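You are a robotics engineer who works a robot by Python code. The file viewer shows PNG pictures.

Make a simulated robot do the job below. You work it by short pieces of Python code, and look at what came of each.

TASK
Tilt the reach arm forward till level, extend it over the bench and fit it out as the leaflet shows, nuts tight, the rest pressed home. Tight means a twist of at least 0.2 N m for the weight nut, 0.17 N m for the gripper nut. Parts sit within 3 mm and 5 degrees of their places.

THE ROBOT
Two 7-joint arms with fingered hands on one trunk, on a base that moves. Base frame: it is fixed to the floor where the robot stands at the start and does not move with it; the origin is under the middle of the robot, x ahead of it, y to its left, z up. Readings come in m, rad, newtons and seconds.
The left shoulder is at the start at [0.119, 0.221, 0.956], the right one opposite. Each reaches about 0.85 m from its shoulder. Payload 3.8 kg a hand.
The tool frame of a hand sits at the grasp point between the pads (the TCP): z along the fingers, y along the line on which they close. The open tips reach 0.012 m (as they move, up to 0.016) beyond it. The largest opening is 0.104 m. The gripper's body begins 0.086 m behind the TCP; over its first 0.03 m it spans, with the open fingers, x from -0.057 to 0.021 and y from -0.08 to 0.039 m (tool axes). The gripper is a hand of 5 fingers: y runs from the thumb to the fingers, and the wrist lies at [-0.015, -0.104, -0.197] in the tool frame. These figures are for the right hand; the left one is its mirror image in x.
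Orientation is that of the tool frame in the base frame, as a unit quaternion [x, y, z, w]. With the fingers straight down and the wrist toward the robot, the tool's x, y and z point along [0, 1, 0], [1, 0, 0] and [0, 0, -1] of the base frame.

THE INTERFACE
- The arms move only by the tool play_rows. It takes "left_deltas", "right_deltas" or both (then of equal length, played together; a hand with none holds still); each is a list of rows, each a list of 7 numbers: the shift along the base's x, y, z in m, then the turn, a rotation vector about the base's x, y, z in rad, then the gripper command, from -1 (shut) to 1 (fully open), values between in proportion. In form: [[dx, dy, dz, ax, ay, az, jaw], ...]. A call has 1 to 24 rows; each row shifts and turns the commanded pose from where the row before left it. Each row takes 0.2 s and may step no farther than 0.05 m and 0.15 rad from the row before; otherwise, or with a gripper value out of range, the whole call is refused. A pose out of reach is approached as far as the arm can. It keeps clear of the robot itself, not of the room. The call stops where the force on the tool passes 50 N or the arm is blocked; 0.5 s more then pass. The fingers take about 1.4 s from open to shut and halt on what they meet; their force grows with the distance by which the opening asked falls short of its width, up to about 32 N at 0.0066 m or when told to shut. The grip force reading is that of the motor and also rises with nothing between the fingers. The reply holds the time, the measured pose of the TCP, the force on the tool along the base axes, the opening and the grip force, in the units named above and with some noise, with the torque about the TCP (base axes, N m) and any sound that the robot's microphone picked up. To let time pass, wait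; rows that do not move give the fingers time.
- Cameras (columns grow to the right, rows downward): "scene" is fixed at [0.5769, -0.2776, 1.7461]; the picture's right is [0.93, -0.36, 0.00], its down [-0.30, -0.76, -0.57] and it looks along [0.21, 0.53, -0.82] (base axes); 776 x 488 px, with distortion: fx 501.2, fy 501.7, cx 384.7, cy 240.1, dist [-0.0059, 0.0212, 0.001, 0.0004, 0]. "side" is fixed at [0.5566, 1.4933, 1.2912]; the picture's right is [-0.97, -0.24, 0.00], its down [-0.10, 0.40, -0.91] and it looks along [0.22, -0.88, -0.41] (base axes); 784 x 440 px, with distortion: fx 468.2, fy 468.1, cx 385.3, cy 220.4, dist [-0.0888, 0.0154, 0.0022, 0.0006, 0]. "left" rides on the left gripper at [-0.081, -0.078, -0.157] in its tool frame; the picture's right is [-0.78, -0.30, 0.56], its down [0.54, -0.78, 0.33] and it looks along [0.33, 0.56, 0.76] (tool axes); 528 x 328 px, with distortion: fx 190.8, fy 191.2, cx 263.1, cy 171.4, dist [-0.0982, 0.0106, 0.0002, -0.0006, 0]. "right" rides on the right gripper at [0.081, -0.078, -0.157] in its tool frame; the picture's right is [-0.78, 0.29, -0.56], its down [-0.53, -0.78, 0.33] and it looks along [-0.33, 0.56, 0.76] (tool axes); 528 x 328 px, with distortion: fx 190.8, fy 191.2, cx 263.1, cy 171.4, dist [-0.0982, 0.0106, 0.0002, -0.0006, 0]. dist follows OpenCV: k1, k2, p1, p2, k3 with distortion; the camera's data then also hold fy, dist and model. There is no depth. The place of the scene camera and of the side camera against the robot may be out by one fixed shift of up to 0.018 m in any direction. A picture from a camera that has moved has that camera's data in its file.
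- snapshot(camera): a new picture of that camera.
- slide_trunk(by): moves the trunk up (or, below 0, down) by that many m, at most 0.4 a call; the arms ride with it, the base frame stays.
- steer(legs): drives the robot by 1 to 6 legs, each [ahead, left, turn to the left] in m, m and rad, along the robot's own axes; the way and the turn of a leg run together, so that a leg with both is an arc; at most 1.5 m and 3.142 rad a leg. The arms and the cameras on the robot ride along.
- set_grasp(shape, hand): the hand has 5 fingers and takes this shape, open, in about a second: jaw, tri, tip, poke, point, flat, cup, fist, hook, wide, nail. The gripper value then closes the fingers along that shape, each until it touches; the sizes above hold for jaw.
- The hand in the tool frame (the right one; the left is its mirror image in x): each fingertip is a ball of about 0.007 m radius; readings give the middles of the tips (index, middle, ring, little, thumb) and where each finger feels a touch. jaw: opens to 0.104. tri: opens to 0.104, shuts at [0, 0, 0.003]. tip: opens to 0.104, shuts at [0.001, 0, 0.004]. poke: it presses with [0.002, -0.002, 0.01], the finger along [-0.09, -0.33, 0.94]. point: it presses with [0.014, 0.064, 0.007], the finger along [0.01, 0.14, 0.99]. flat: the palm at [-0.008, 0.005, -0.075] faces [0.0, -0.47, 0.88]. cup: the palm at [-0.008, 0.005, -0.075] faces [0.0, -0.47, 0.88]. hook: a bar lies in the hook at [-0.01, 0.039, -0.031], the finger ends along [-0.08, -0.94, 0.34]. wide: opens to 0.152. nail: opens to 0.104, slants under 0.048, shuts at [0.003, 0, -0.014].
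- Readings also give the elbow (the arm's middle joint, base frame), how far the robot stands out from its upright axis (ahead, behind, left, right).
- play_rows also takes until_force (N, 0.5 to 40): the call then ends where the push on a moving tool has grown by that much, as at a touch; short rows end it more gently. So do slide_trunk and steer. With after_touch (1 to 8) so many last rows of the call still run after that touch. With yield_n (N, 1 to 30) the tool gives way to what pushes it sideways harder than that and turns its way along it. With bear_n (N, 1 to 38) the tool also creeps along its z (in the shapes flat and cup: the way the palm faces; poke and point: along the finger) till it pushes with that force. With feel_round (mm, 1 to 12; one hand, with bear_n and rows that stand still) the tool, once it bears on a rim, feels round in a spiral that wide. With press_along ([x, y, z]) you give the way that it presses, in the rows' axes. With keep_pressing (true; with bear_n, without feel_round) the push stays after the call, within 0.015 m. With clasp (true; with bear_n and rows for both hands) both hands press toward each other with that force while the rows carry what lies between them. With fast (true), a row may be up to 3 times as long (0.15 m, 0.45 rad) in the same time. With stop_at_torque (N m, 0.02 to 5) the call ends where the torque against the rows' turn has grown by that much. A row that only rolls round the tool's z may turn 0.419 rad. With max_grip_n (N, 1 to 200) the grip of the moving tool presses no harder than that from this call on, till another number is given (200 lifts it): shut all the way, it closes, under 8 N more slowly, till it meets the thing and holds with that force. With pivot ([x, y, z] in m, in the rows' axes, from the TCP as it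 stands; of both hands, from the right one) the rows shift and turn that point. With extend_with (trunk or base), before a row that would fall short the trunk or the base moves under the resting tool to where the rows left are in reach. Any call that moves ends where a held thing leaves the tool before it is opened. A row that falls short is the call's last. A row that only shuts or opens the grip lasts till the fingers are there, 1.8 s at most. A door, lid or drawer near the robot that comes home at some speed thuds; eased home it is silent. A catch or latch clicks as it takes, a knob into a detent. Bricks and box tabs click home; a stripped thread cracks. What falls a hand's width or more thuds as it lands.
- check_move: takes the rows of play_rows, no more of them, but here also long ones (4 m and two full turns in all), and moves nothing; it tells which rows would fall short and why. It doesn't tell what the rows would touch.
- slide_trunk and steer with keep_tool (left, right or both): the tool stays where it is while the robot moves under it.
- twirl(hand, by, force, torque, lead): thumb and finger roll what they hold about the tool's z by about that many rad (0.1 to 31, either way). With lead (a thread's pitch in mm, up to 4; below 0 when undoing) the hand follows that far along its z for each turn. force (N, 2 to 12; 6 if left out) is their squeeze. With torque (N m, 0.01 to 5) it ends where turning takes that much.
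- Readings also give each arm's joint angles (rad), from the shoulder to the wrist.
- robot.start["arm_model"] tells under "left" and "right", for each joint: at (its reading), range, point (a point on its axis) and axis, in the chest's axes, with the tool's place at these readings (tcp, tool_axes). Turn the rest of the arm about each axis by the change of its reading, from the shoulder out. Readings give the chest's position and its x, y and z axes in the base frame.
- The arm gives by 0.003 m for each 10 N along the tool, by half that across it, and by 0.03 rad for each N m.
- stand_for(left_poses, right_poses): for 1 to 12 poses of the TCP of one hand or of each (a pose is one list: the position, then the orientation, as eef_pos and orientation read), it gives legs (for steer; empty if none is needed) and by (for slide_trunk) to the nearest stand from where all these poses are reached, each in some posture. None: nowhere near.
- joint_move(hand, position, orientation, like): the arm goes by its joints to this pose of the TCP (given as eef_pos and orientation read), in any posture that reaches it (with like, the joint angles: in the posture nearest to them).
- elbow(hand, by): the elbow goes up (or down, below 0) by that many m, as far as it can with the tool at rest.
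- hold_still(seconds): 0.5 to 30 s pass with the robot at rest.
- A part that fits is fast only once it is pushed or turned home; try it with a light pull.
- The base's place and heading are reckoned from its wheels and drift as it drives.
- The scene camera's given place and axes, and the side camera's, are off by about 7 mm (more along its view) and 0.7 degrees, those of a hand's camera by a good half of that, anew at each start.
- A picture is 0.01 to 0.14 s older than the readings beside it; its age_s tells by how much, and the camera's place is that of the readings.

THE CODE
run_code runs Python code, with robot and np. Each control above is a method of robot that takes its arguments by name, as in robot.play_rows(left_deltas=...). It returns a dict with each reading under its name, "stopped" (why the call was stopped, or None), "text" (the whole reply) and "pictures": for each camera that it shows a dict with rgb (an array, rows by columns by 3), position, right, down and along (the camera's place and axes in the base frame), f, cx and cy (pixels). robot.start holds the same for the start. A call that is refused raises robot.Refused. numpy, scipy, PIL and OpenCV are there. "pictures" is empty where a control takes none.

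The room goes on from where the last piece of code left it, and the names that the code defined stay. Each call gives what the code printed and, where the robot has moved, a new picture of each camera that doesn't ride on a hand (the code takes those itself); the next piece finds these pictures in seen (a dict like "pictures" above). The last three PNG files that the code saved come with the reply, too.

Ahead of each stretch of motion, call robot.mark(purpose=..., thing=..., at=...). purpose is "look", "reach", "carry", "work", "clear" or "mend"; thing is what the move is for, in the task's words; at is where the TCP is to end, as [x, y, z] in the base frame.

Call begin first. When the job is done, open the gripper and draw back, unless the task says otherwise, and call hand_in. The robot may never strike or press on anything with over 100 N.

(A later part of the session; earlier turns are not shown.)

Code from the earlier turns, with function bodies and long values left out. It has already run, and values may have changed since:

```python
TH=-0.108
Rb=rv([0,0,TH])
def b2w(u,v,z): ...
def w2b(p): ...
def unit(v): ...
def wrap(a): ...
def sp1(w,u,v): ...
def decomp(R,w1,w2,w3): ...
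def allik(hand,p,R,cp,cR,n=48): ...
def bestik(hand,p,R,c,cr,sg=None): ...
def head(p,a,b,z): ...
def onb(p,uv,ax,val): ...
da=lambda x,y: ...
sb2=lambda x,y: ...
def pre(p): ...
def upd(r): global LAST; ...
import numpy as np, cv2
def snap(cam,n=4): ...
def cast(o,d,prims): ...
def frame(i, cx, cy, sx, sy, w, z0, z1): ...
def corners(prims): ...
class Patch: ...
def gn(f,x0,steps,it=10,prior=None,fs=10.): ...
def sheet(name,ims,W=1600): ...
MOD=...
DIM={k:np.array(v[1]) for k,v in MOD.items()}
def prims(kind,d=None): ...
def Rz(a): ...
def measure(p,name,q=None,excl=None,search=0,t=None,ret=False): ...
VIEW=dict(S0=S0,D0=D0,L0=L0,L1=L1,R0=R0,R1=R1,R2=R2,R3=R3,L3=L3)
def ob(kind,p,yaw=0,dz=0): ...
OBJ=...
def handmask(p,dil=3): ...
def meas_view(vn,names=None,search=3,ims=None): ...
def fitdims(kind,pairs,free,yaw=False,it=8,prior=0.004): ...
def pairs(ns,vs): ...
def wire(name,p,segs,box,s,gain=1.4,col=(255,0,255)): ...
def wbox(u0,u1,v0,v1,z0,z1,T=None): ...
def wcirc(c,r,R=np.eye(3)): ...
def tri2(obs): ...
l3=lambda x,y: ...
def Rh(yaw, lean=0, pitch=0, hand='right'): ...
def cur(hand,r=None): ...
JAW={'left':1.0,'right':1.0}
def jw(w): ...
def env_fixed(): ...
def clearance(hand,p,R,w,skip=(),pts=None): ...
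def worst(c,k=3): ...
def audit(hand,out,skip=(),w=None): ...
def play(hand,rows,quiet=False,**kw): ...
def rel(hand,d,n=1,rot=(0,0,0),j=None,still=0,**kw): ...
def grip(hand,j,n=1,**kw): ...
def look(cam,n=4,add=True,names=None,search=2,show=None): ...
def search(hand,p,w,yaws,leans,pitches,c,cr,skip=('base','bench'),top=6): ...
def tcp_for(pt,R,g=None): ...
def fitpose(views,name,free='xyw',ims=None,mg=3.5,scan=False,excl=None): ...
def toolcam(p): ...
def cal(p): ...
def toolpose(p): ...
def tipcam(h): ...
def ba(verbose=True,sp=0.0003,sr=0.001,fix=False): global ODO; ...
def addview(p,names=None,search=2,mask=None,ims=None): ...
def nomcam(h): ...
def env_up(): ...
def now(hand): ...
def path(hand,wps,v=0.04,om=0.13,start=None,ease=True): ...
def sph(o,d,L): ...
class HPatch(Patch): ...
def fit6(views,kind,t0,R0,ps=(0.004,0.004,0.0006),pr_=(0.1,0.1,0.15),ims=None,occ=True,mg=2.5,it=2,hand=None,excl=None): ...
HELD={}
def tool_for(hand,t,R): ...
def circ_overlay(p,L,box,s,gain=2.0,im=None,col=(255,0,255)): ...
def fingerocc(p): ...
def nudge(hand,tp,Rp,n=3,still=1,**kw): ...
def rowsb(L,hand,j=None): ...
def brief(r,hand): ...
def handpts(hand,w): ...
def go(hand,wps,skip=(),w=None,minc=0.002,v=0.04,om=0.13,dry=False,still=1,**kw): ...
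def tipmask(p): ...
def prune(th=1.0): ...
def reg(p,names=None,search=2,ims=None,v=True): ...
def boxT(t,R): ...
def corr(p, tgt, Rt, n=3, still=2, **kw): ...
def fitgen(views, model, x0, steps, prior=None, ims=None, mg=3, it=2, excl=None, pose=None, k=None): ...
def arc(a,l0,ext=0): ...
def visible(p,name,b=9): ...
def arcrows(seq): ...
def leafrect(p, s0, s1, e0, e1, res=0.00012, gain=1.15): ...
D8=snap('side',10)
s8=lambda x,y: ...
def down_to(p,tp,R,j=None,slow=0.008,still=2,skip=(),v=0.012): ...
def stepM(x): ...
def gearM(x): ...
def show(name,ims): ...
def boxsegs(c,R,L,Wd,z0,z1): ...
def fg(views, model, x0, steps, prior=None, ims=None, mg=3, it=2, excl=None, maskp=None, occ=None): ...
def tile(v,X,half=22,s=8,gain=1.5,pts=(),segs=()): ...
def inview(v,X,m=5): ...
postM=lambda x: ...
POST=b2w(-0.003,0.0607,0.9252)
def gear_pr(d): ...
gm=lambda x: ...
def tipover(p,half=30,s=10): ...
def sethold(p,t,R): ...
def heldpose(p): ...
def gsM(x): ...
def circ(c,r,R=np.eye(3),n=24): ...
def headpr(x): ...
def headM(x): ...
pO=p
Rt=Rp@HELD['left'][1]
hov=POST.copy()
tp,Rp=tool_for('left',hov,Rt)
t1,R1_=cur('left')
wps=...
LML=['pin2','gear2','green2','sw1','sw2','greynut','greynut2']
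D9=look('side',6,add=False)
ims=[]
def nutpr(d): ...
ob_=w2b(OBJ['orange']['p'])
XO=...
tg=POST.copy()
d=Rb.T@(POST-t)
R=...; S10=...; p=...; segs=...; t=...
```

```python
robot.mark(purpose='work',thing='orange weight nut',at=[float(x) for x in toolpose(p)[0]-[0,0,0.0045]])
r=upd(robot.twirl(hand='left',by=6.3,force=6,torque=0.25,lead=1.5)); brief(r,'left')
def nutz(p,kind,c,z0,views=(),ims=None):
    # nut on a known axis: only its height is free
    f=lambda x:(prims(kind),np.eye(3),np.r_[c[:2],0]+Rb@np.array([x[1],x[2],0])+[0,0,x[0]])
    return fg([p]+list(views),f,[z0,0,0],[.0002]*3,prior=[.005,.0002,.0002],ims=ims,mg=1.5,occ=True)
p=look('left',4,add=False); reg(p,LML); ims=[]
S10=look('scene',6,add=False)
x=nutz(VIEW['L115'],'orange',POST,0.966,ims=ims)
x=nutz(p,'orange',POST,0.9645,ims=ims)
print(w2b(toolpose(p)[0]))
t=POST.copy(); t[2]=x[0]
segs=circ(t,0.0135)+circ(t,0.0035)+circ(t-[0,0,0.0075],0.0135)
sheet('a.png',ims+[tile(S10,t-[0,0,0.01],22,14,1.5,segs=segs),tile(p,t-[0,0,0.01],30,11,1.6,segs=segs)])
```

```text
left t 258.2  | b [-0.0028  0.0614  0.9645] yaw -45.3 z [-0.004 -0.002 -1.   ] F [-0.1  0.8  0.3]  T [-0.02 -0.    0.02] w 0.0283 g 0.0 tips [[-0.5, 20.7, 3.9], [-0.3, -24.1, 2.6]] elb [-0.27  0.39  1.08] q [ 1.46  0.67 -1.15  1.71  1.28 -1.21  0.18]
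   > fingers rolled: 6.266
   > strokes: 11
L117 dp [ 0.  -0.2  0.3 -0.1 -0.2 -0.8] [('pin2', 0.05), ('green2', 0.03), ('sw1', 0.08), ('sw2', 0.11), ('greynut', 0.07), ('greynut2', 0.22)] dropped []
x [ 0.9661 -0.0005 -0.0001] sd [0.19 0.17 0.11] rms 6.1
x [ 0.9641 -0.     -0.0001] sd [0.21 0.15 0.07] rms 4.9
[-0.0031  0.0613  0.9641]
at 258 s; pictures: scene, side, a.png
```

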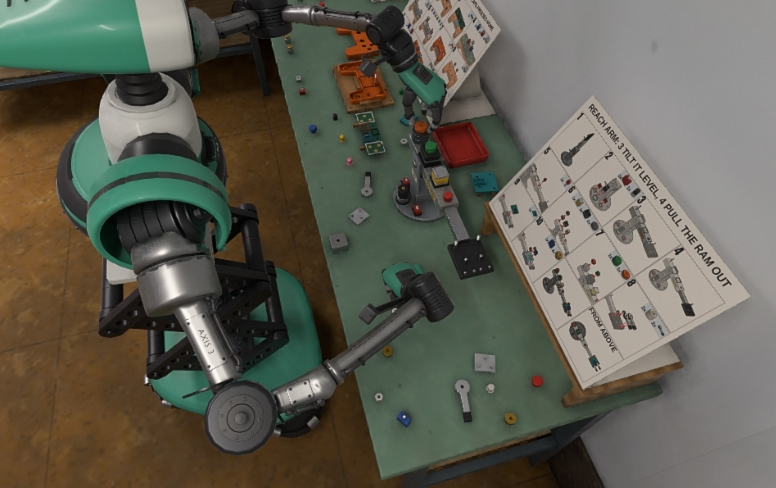

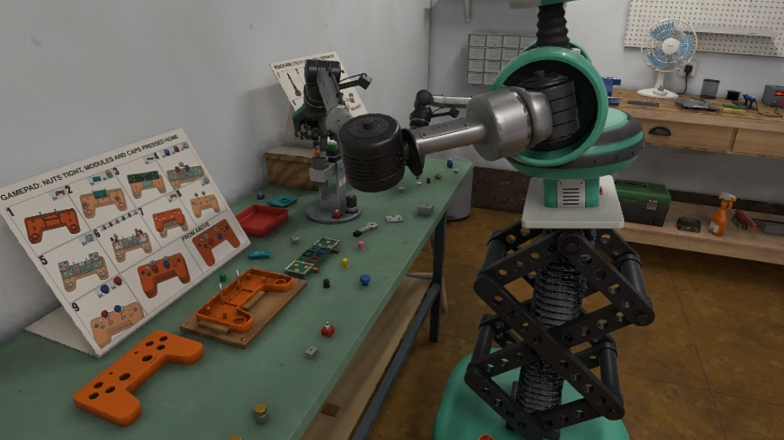

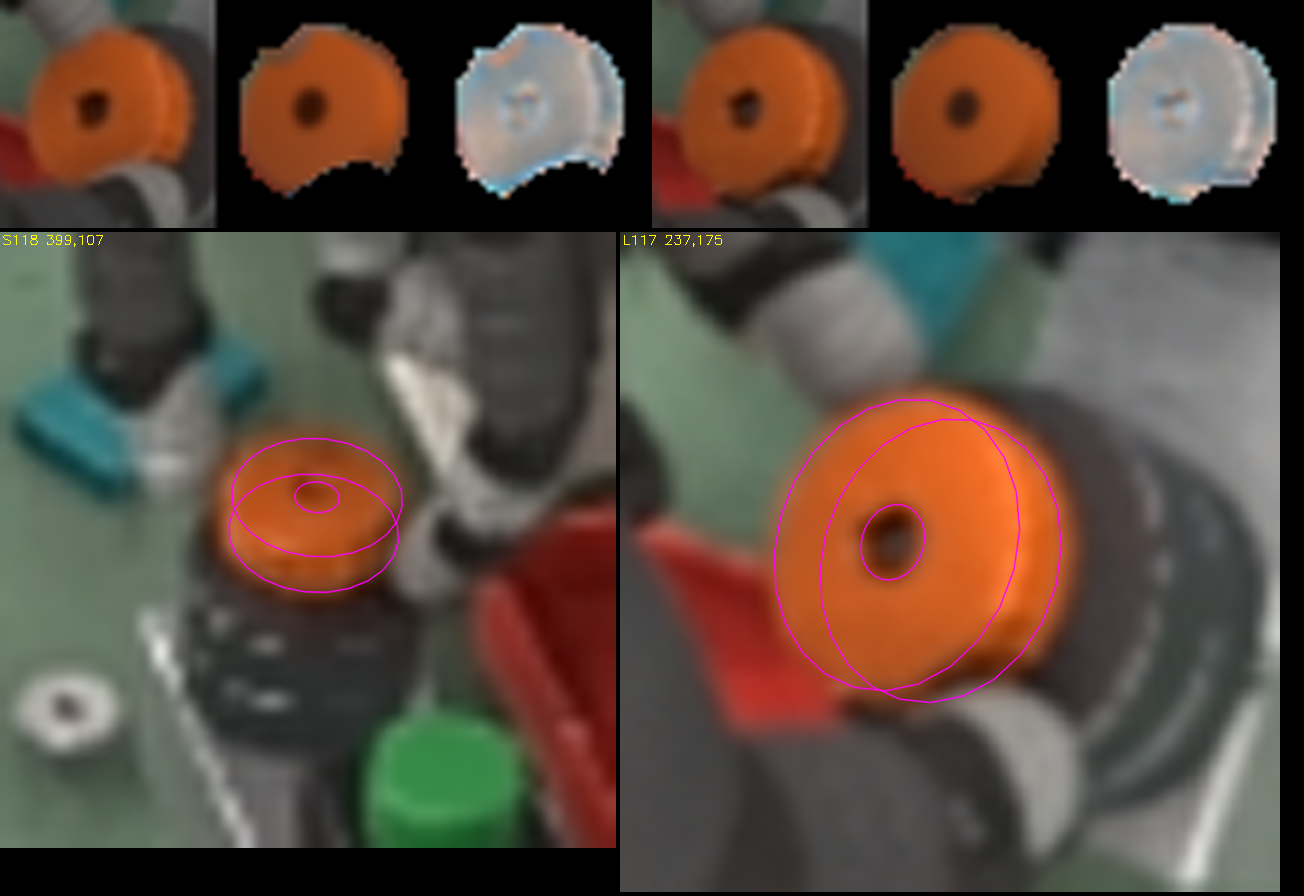

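```python
r=upd(robot.twirl(hand='left',by=15,force=8,torque=0.26,lead=1.6)); brief(r,'left'); print(r['stopped'])
p=look('left',4,add=False); reg(p,LML); ims=[]
S10=look('scene',6,add=False)
x=nutz(p,'orange',POST,0.962,ims=ims)
print(w2b(toolpose(p)[0]))
t=POST.copy(); t[2]=x[0]
segs=circ(t,0.0135)+circ(t,0.0035)+circ(t-[0,0,0.0075],0.0135)
sheet('a.png',ims+[tile(S10,t-[0,0,0.01],22,14,1.5,segs=segs),tile(p,t-[0,0,0.01],30,11,1.6,segs=segs)])
```

```text
left t 353.7 STOP it turns too hard, or the strokes slip, at about 0.23 N m | b [-0.0108  0.0442  0.9702] yaw -26.4 z [-0.009 -0.009 -1.   ] F [0.1 0.1 0.1]  T [0.03 0.04 0.02] w 0.0417 g 0.0 tips [[0.6, 27.6, 4.1], [-0.1, -30.4, 2.8]] elb [-0.27  0.38  1.07] q [ 1.46  0.61 -1.16  1.8   1.03 -1.34  0.64]
   > fingers rolled: 14.626
   > strokes: 23
   > stopped: it turns too hard, or the strokes slip, at about 0.23 N m
it turns too hard, or the strokes slip, at about 0.23 N m
L119 dp [ 1.   0.6  0.2  1.1 -0.8  0.2] [('pin2', 0.05), ('green2', 0.13), ('sw1', 0.17), ('sw2', 0.04), ('greynut', 0.31), ('greynut2', 0.25)] dropped []
x [ 0.9601  0.0003 -0.0004] sd [0.51 0.3  0.19] rms 7.2
[-0.0111  0.0441  0.97  ]
at 354 s; pictures: scene, side, a.png
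```

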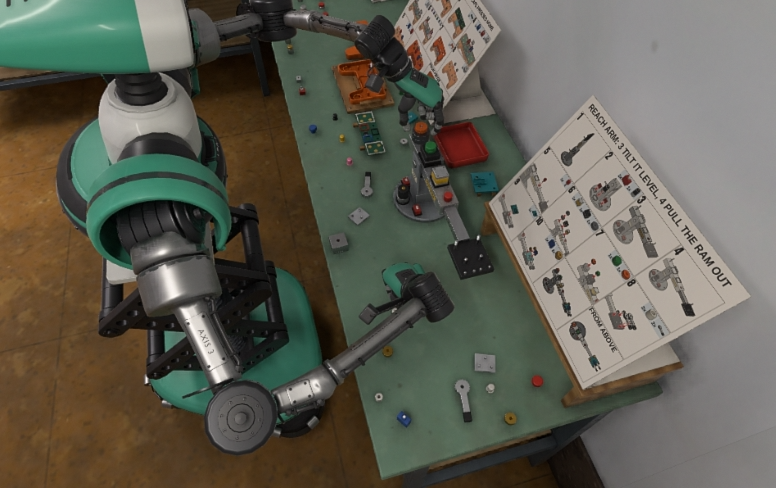

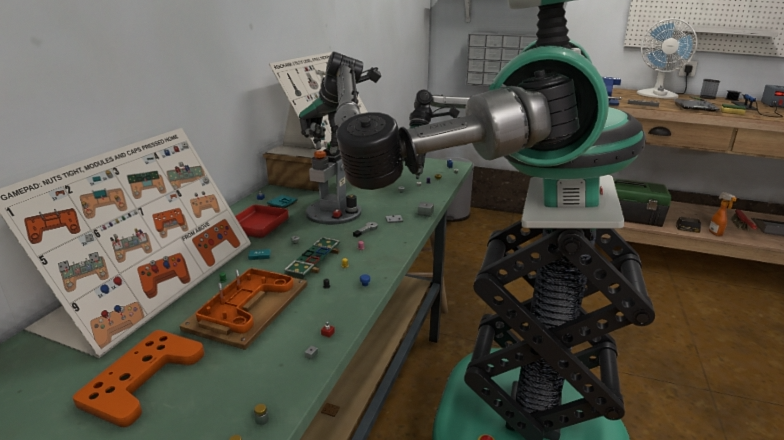

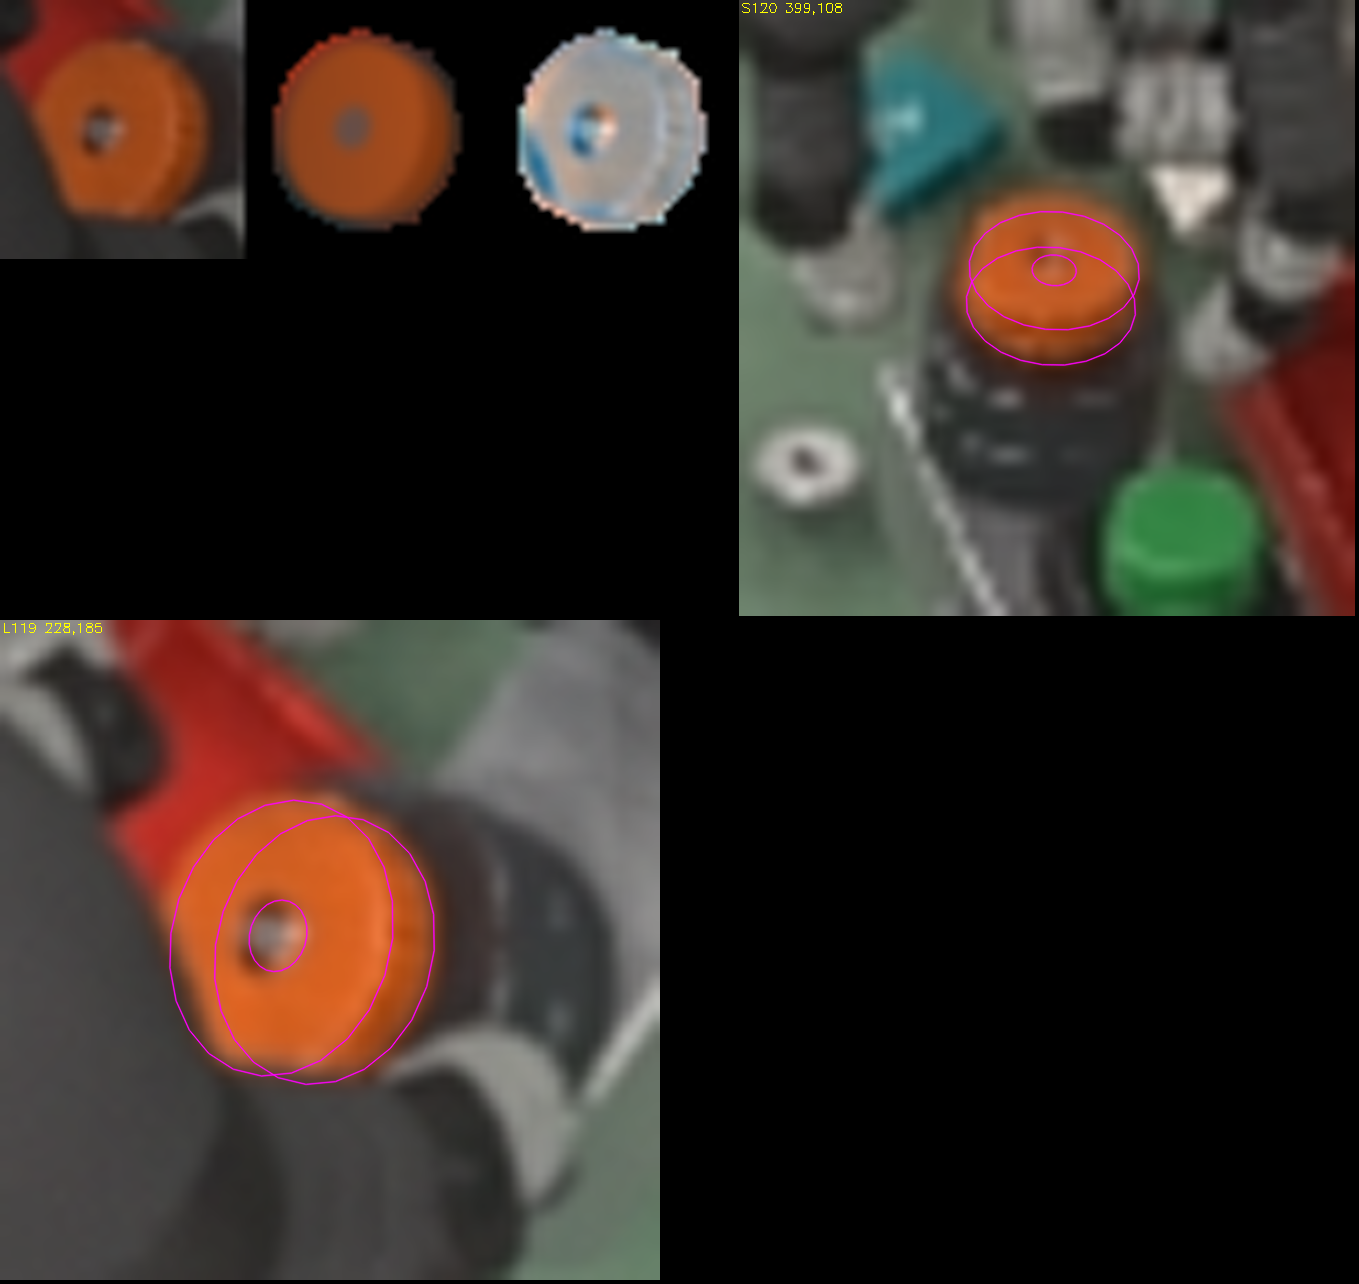

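```python
OBJ['orange2']=dict(kind='orange',p=b2w(-0.003,0.0607,0.962),yaw=0.)
R=Rh(-26.4,0,0,'left'); tp=tcp_for(b2w(-0.003,0.0607,0.9585),R,np.array([-0.0003,0.0,0.0036]))
robot.mark(purpose='work',thing='orange weight nut',at=[float(x) for x in tp])
rows,out=path('left',[(tp+[0,0,0.007],R,jw(0.04),0.012),(tp,R,None,0.006)],start=toolpose(p)); audit('left',out,('w1on','w2on'))
print([worst(clearance('left',a,b,0.04,('w1on','w2on')),1) for a,b,_ in out])
r=play('left',rows+[[0,0,0,0,0,0,rows[-1][6]]])
p=look('left',4,add=False); reg(p,LML); ims=[]
x=nutz(p,'orange',POST,0.962,ims=ims)
t0,R0_=toolpose(p); print(w2b(t0),'err',np.round(Rb.T@(t0-tp)*1e3,1))
sheet('a.png',ims+[tipover(p,40)])
```

```text
rows 6 clear [('orange2', -0.9), ('post', 5.8), ('step', 22.3), ('green2', 25.5)] ik [0.71, 0.72, 0.72]
[[('orange2', 11.2)], [('orange2', 8.9)], [('orange2', 7.0)], [('orange2', 6.2)], [('orange2', 6.0)], [('orange2', 6.0)]]
left t 355.2  | b [-0.0047  0.0627  0.9621] yaw -26.6 z [-0.007 -0.    -1.   ] F [ 0.  -0.1  0.2]  T [ 0.   -0.01  0.04] w 0.0386 g 0.1 tips [[0.3, 26.7, 4.4], [-0.2, -27.9, 3.1]] elb [-0.27  0.39  1.08] q [ 1.44  0.65 -1.15  1.79  1.04 -1.31  0.59]
L121 dp [-0.7 -0.2  0.4  0.6  0.   0. ] [('pin2', 0.19), ('green2', 0.05), ('sw1', 0.13), ('sw2', 0.15), ('greynut', 0.21), ('greynut2', 0.15)] dropped []
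x [ 0.9618 -0.      0.    ] sd [0.3  0.19 0.11] rms 5.0
[-0.0027  0.0626  0.9608] err [ 0.2  1.7 -1.3]
at 355 s; pictures: scene, side, a.png
```

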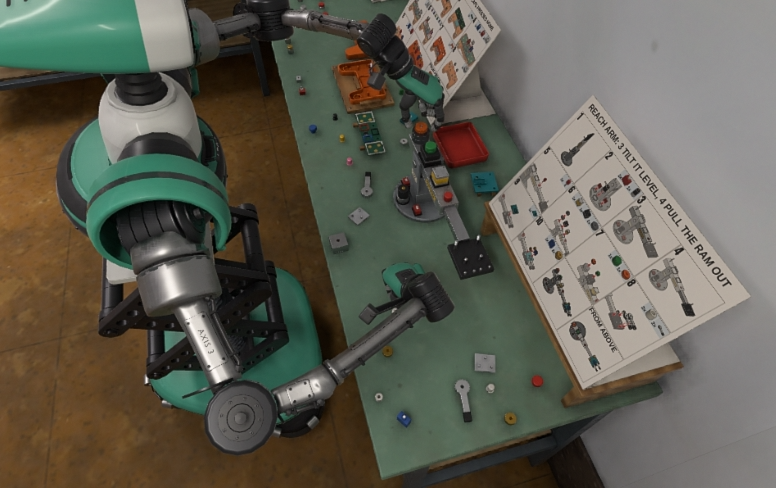

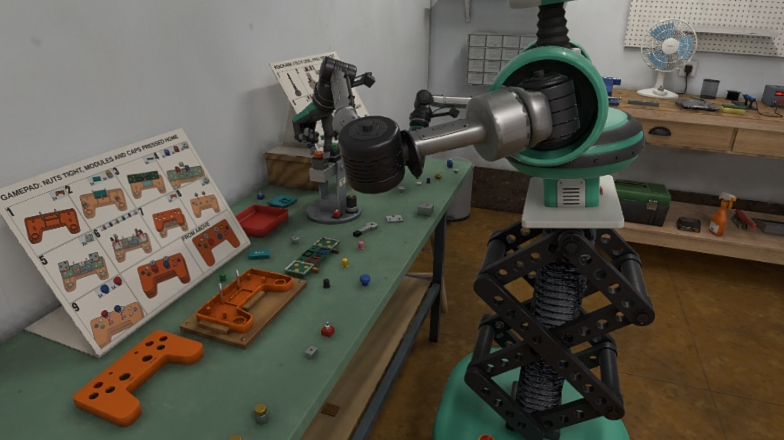

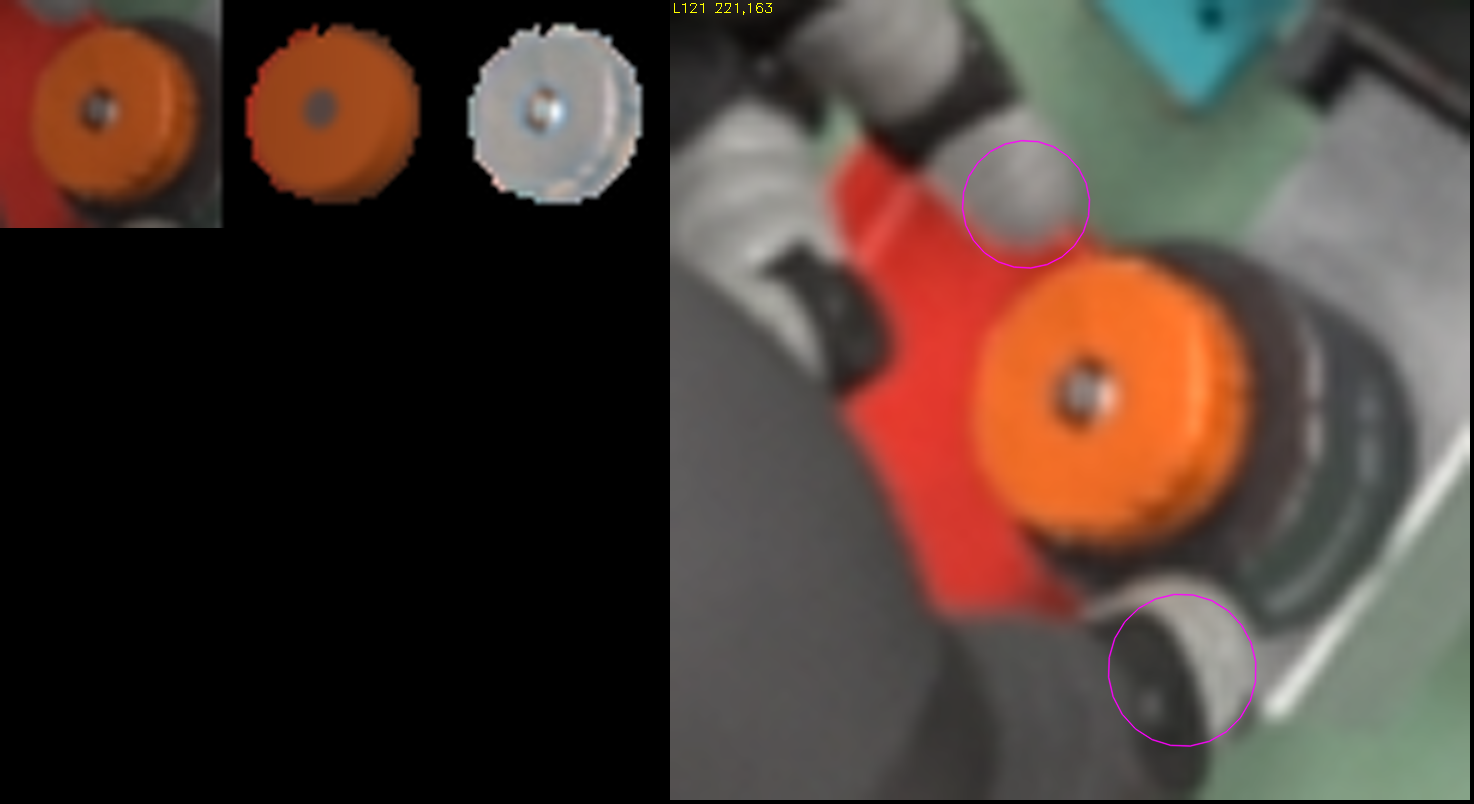

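```python
r=play('left',rowsb([[-0.0002,-0.0017,0.0008]],'left')+[[0,0,0,0,0,0,-1.]]*4,max_grip_n=28)
p=look('left',4,add=False); reg(p,LML); pN0=p
t0,R0_=toolpose(p); print(w2b(t0),'axis in tool',np.round(R0_.T@(b2w(-0.003,0.0607,0.9585)-t0)*1e3,1))
sheet('a.png',[tipover(p,40)])
```

```text
left t 357.5  | b [-0.0029  0.0605  0.9615] yaw -26.6 z [-0.006  0.001 -1.   ] F [-1.1 -0.4 -0.3] Fm [-0.7 -1.  -0. ] T [-0.    0.01  0.02] w 0.0209 g 12.9 tips [[-1.1, 16.1, 4.2], [-0.2, -20.1, 3.0]] elb [-0.27  0.39  1.07] q [ 1.44  0.64 -1.15  1.79  1.04 -1.32  0.59]
   > left_touch: [[0.0, 0.0119, 0.0044], -, -, -, [0.0005, -0.0151, 0.0029]]
L122 dp [ 0.3 -0.1 -0.3  0.   0.1  0.7] [('pin2', 0.16), ('green2', 0.04), ('sw1', 0.15), ('sw2', 0.1), ('greynut', 0.16), ('greynut2', 0.15)] dropped []
[-0.0032  0.0602  0.9616] axis in tool [ 0.6 -0.   3.1]
at 357 s; pictures: scene, side, a.png
```

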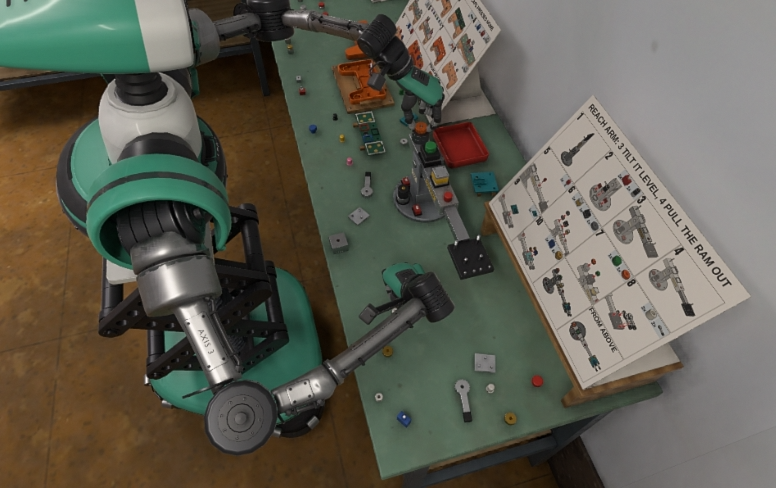

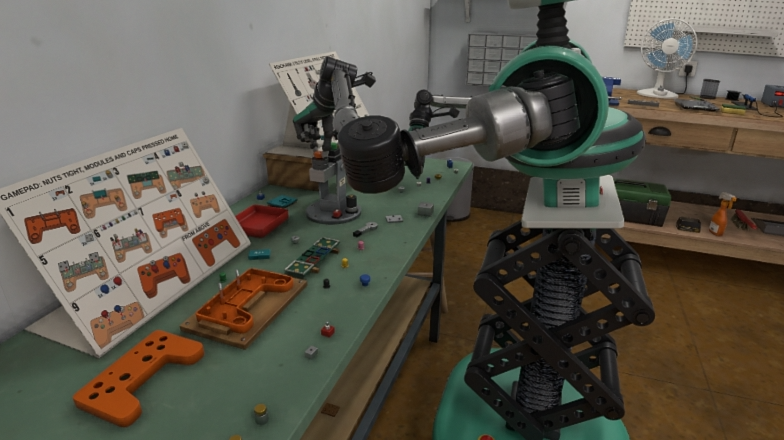

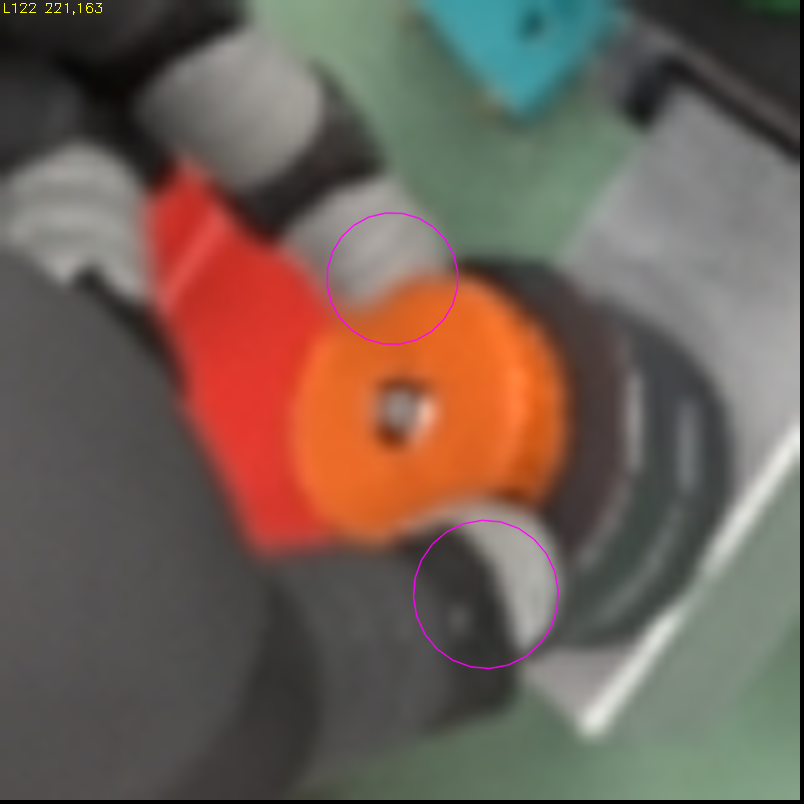

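```python
r=play('left',[[0,0,0,0,0,0,-1.]]*4,max_grip_n=200)
print(r['text'][:1500])
```

```text
left t 358.8  | b [-0.0033  0.0601  0.9615] yaw -26.6 z [-0.004 -0.001 -1.   ] F [-1.1 -1.7  0.1] Fm [-1.2 -1.4 -0. ] T [-0.04 -0.01 -0.02] w 0.0207 g 16.4 tips [[-0.4, 15.9, 4.4], [-0.2, -20.1, 3.0]] elb [-0.27  0.38  1.07] q [ 1.44  0.64 -1.15  1.79  1.04 -1.31  0.6 ]
   > left_touch: [[0.0013, 0.012, 0.0042], -, -, -, [0.001, -0.015, 0.0028]]
time_s: 358.8
left_eef_pos: [0.9712, 0.4661, 0.9615]
left_orientation: [0.878, 0.479, -0.002, -0.001]
left_wrist_force: [-1.3, -1.6, 0.1]
left_mean force: [-1.31, -1.29, -0.01]
left_ft_torque: [-0.04, -0.01, -0.02]
left_gripper_width: 0.0207
left_finger_force: 16.4
left_shape: tip
left_fingertips: [[-0.0004, 0.0159, 0.0044], [0.0081, -0.0031, -0.0588], [0.0246, -0.004, -0.0654], [0.0374, -0.0054, -0.0703], [-0.0002, -0.0201, 0.003]]
left_touch: [[0.0013, 0.012, 0.0042], -, -, -, [0.001, -0.015, 0.0028]]
left_joint angles: [1.438, 0.644, -1.152, 1.789, 1.037, -1.314, 0.595]
left_elbow: [0.7415, 0.815, 1.0748]
right_eef_pos: [0.7812, 0.1515, 0.8213]
right_orientation: [0.011, 1.0, -0.002, -0.002]
right_wrist_force: [0.0, 0.1, 0.0]
right_mean force: [-0.03, 0.0, 0.0]
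right_ft_torque: [-0.02, -0.01, 0.04]
right_gripper_width: 0.0257
right_finger_force: 0.0
right_shape: tip
right_fingertips: [[0.0, 0.02, 0.0039], [-0.0084, -0.0027, -0.0475], [-0.0251, -0.0067, -0.0551], [-0.0367, -0.0077, -0.0624], [-0.0006, -0.0228, 0.0032]]
right_joint angles: [0.396, 1.159, -0.337, 1.854, 1.78, -1.419, -1.288]
right_elbow: [0.4713, -0.0211, 1.0211]
left joints allow a turn about the tool's z of: [2.094, -2.618]
trunk travel left (down, up): [-0.214, 0.243]
robot x, y, heading: [0.4052, 0.4732, -0.099]
stands out: [0.611, 0.386, 0.449, 0.56]
chest position: [0.4239, 0.4697, 1.1402]
chest axes: [[0.983, -0.0976, -0.1553], [0.0989, 0.9951, 0.0004], [0.1545, -0.0157, 0.9879]]
at 359 s; pictures: scene, side
```

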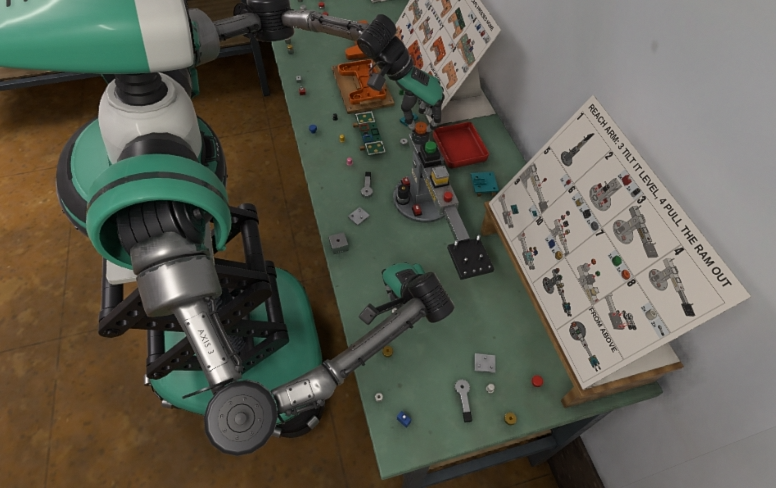

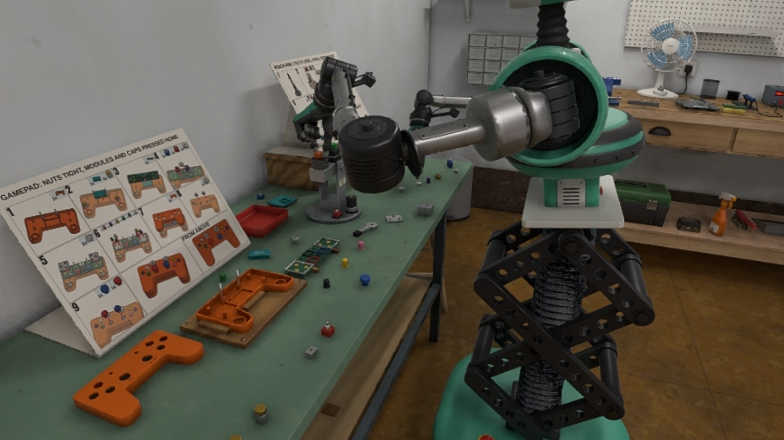

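```python
r=play('left',[[0,0,0,0,0,-0.025,-1.]]*20,stop_at_torque=0.27); print(r['stopped'])
p=look('left',4,add=False); reg(p,LML)
t0,R0_=toolpose(p); print(w2b(t0),'axis in tool',np.round(R0_.T@(b2w(-0.003,0.0607,0.9585)-t0)*1e3,1))
sheet('a.png',[tipover(pN0,35),tipover(p,35)])
```

```text
left t 365.1 STOP stopped in row 20 (left hand): the torque grew by the amount asked; the commanded pose is  | b [-0.0055  0.0604  0.9632] yaw -53.8 z [-0.004 -0.001 -1.   ] F [-2.4  1.6 -0.6]  T [-0.03 -0.    0.26] w 0.0193 g 32.0 tips [[-0.4, 15.9, 4.4], [-0.2, -18.9, 2.5]] elb [-0.27  0.38  1.07] q [ 1.4   0.64 -1.08  1.66  1.36 -1.23 -0.04]
   > left_touch: [[-0.0007, 0.0127, 0.0031], -, -, -, [0.0006, -0.0142, 0.0014]]
stopped in row 20 (left hand): the torque grew by the amount asked; the commanded pose is now the measured one
L123 dp [-0.2  0.5 -0.3  0.6 -0.1  0. ] [('pin2', 0.06), ('green2', 0.03), ('sw1', 0.11), ('sw2', 0.2), ('greynut', 0.68), ('greynut2', 0.07)] dropped []
[-0.004   0.0608  0.9612] axis in tool [0.8 0.7 2.7]
at 365 s; pictures: scene, side, a.png
```

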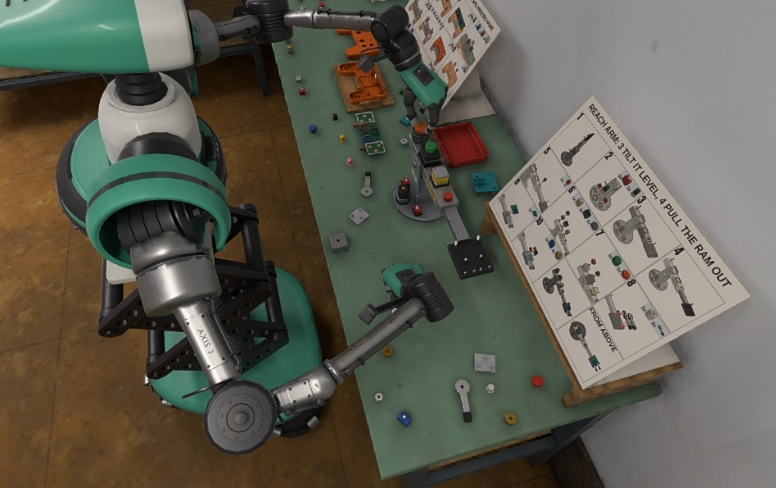

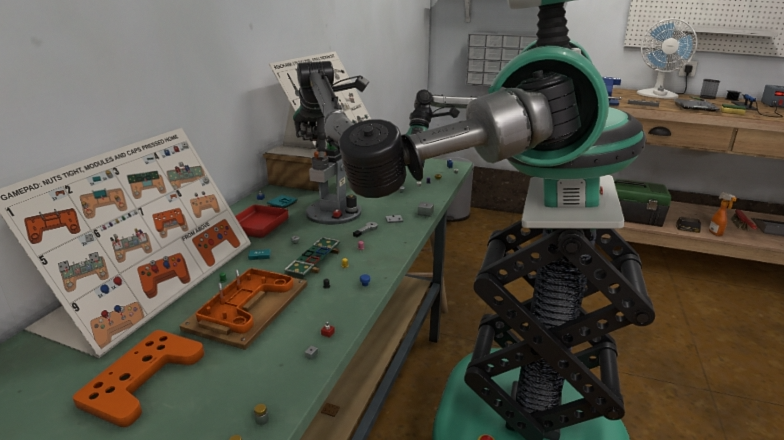

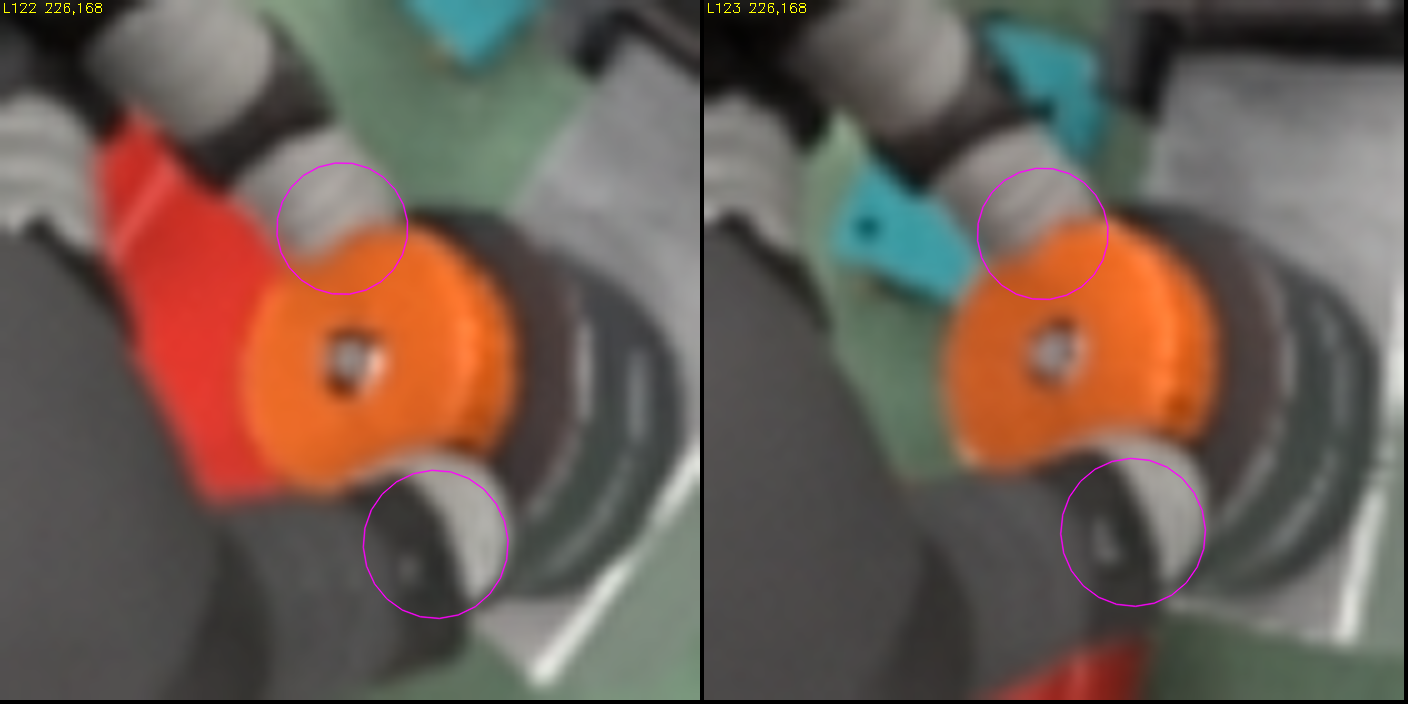

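```python
s_=robot.snapshot(camera='left'); print([k for k in s_.keys()]); print(s_['text'][:600])
```

```text
['stopped', 'text', 'taken', 'pictures']
taken
at 365 s; pictures: none, as the robot has not moved
```

```python
def torq(hand,n=4):
    T=[];F=[]
    for i in range(n):
        r=play(hand,[[0,0,0,0,0,0,JAW[hand]]],quiet=True); T.append(r[hand+'_ft_torque']); F.append(r[hand+'_wrist_force'])
    print('Tz',[t[2] for t in T],'mean',np.round(np.mean(T,0),3),'F',np.round(np.mean(F,0),1),'t',r['time_s'],'g',r[hand+'_finger_force'])
    return np.mean(T,0)
torq('left',4)
```

```text
Tz [0.25, 0.26, 0.25, 0.3] mean [-0.038 -0.032  0.265] F [-2.2  0.6 -0.1] t 366.2 g 31.9
at 366 s; pictures: scene, side
```

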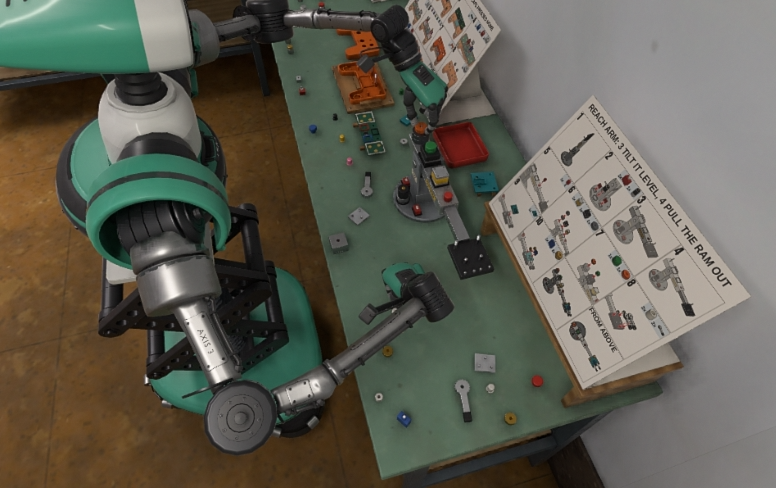

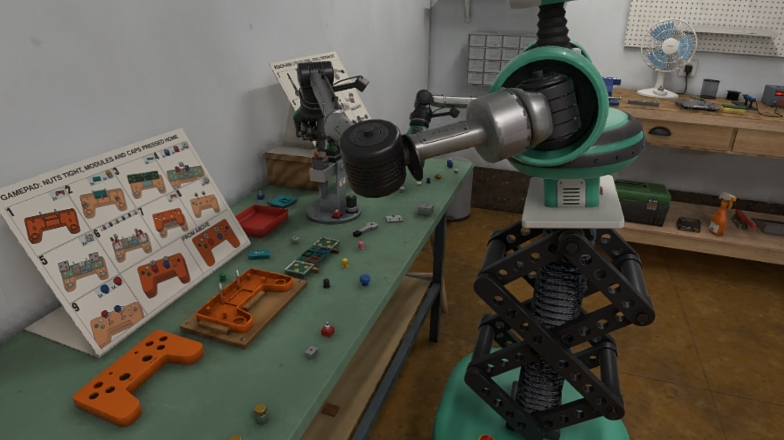

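```python
X=b2w(-0.122,0.078,0.788)
S11=look('scene',8,add=False); D9=look('side',8,add=False)
vs=[VIEW[k] for k in ['R56','R57','R60','R61','R96','L86','L111','L121','L123','L83'] if inview(VIEW[k],X,20)]
print([v['name'] for v in vs])
ims=[tile(v,X,36,5,1.5) for v in vs]+[tile(S11,X,20,9,1.4),tile(D9,X,20,9,1.4),tile(S11,b2w(-0.08,-0.49,0.788),30,6,1.4)]
sheet('a.png',ims)
X=b2w(0.159,0.0,0.795)
vs=[v for k,v in VIEW.items() if inview(v,X,10) and k in('R3','L3','L8','R41','R42','R43','R47','L86','L88','L111','L121','L123','R56','R64','L76','L1','L0','R0','R1','R2','R27','R38')]
sheet('b.png',[tile(v,X,24,7,1.6) for v in vs]+[tile(S11,X,20,12,1.4),tile(D9,X,20,12,1.4)])
```

```text
['R56', 'R57', 'R60', 'R61', 'R96', 'L86', 'L111', 'L121', 'L123', 'L83']
at 366 s; pictures: a.png
```

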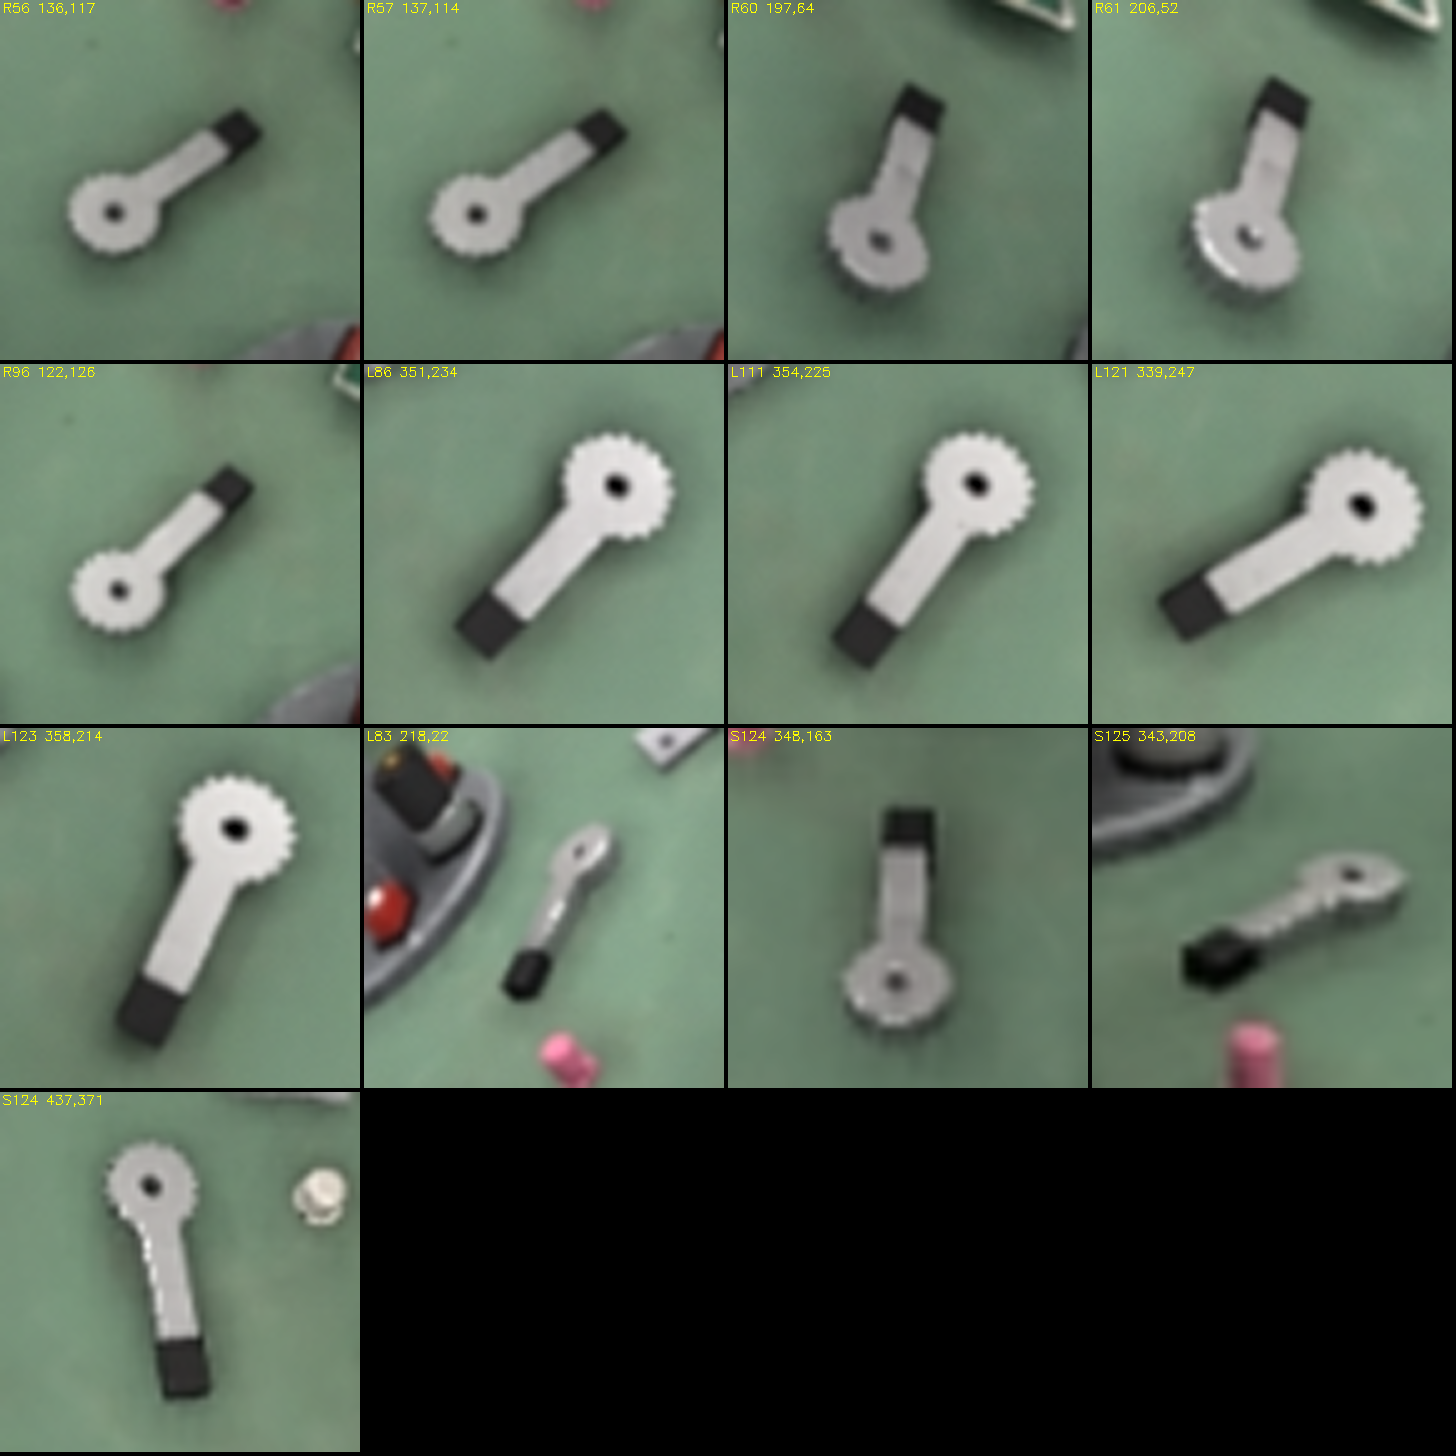

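```python
def finpr(d):  # gear r, thickness, arm width, arm end, tip end, tip width, hole r
    return [('cyl',0,0,0,d[0],-d[1],0),('box',0,d[3]/2+0.004,0,d[3]-0.008,d[2],-d[1],0.00001),('box',2,(d[3]+d[4])/2,0,d[4]-d[3],d[5],-d[1],0.0002),('disc',1,0,0,d[6],0)]
ims=[]
vs=[VIEW[k] for k in ['R56','R60','R61','L86','L121','L83']]+[S11]
XF=fg(vs,lambda x:(finpr(x[4:]),Rz(TH+x[3]),b2w(*x[:3])),[-0.1315,0.053,0.789,np.radians(66),0.0145,0.009,0.011,0.047,0.06,0.0125,0.003],[.0003]*3+[.01]+[.0003]*7,ims=ims,prior=[.005,.005,.003,.3]+[.004]*7,mg=3,it=3)
print(np.degrees(XF[3]))
sheet('a.png',ims)
X=b2w(0.159,0.0,0.795)
vs=[v for k,v in VIEW.items() if inview(v,X,10) and k in('R3','L3','L8','R41','R42','R43','R47','L86','L88','L111','L121','L123','R56','R64','L76','L1','L0','R0','R1','R2','R27','R38')]
sheet('b.png',[tile(v,X,24,6,1.6) for v in vs]+[tile(S11,X,20,12,1.4),tile(D9,X,20,12,1.4)])
```

```text
x [-0.1335  0.0536  0.7897  1.2621  0.0142  0.0096  0.0128  0.0474  0.0635  0.0129  0.003 ] sd [0.03 0.03 0.05 0.99 0.03 0.16 0.05 0.08 0.11 0.1  0.05] rms 4.2
72.3140535284864
at 366 s; pictures: a.png, b.png
```

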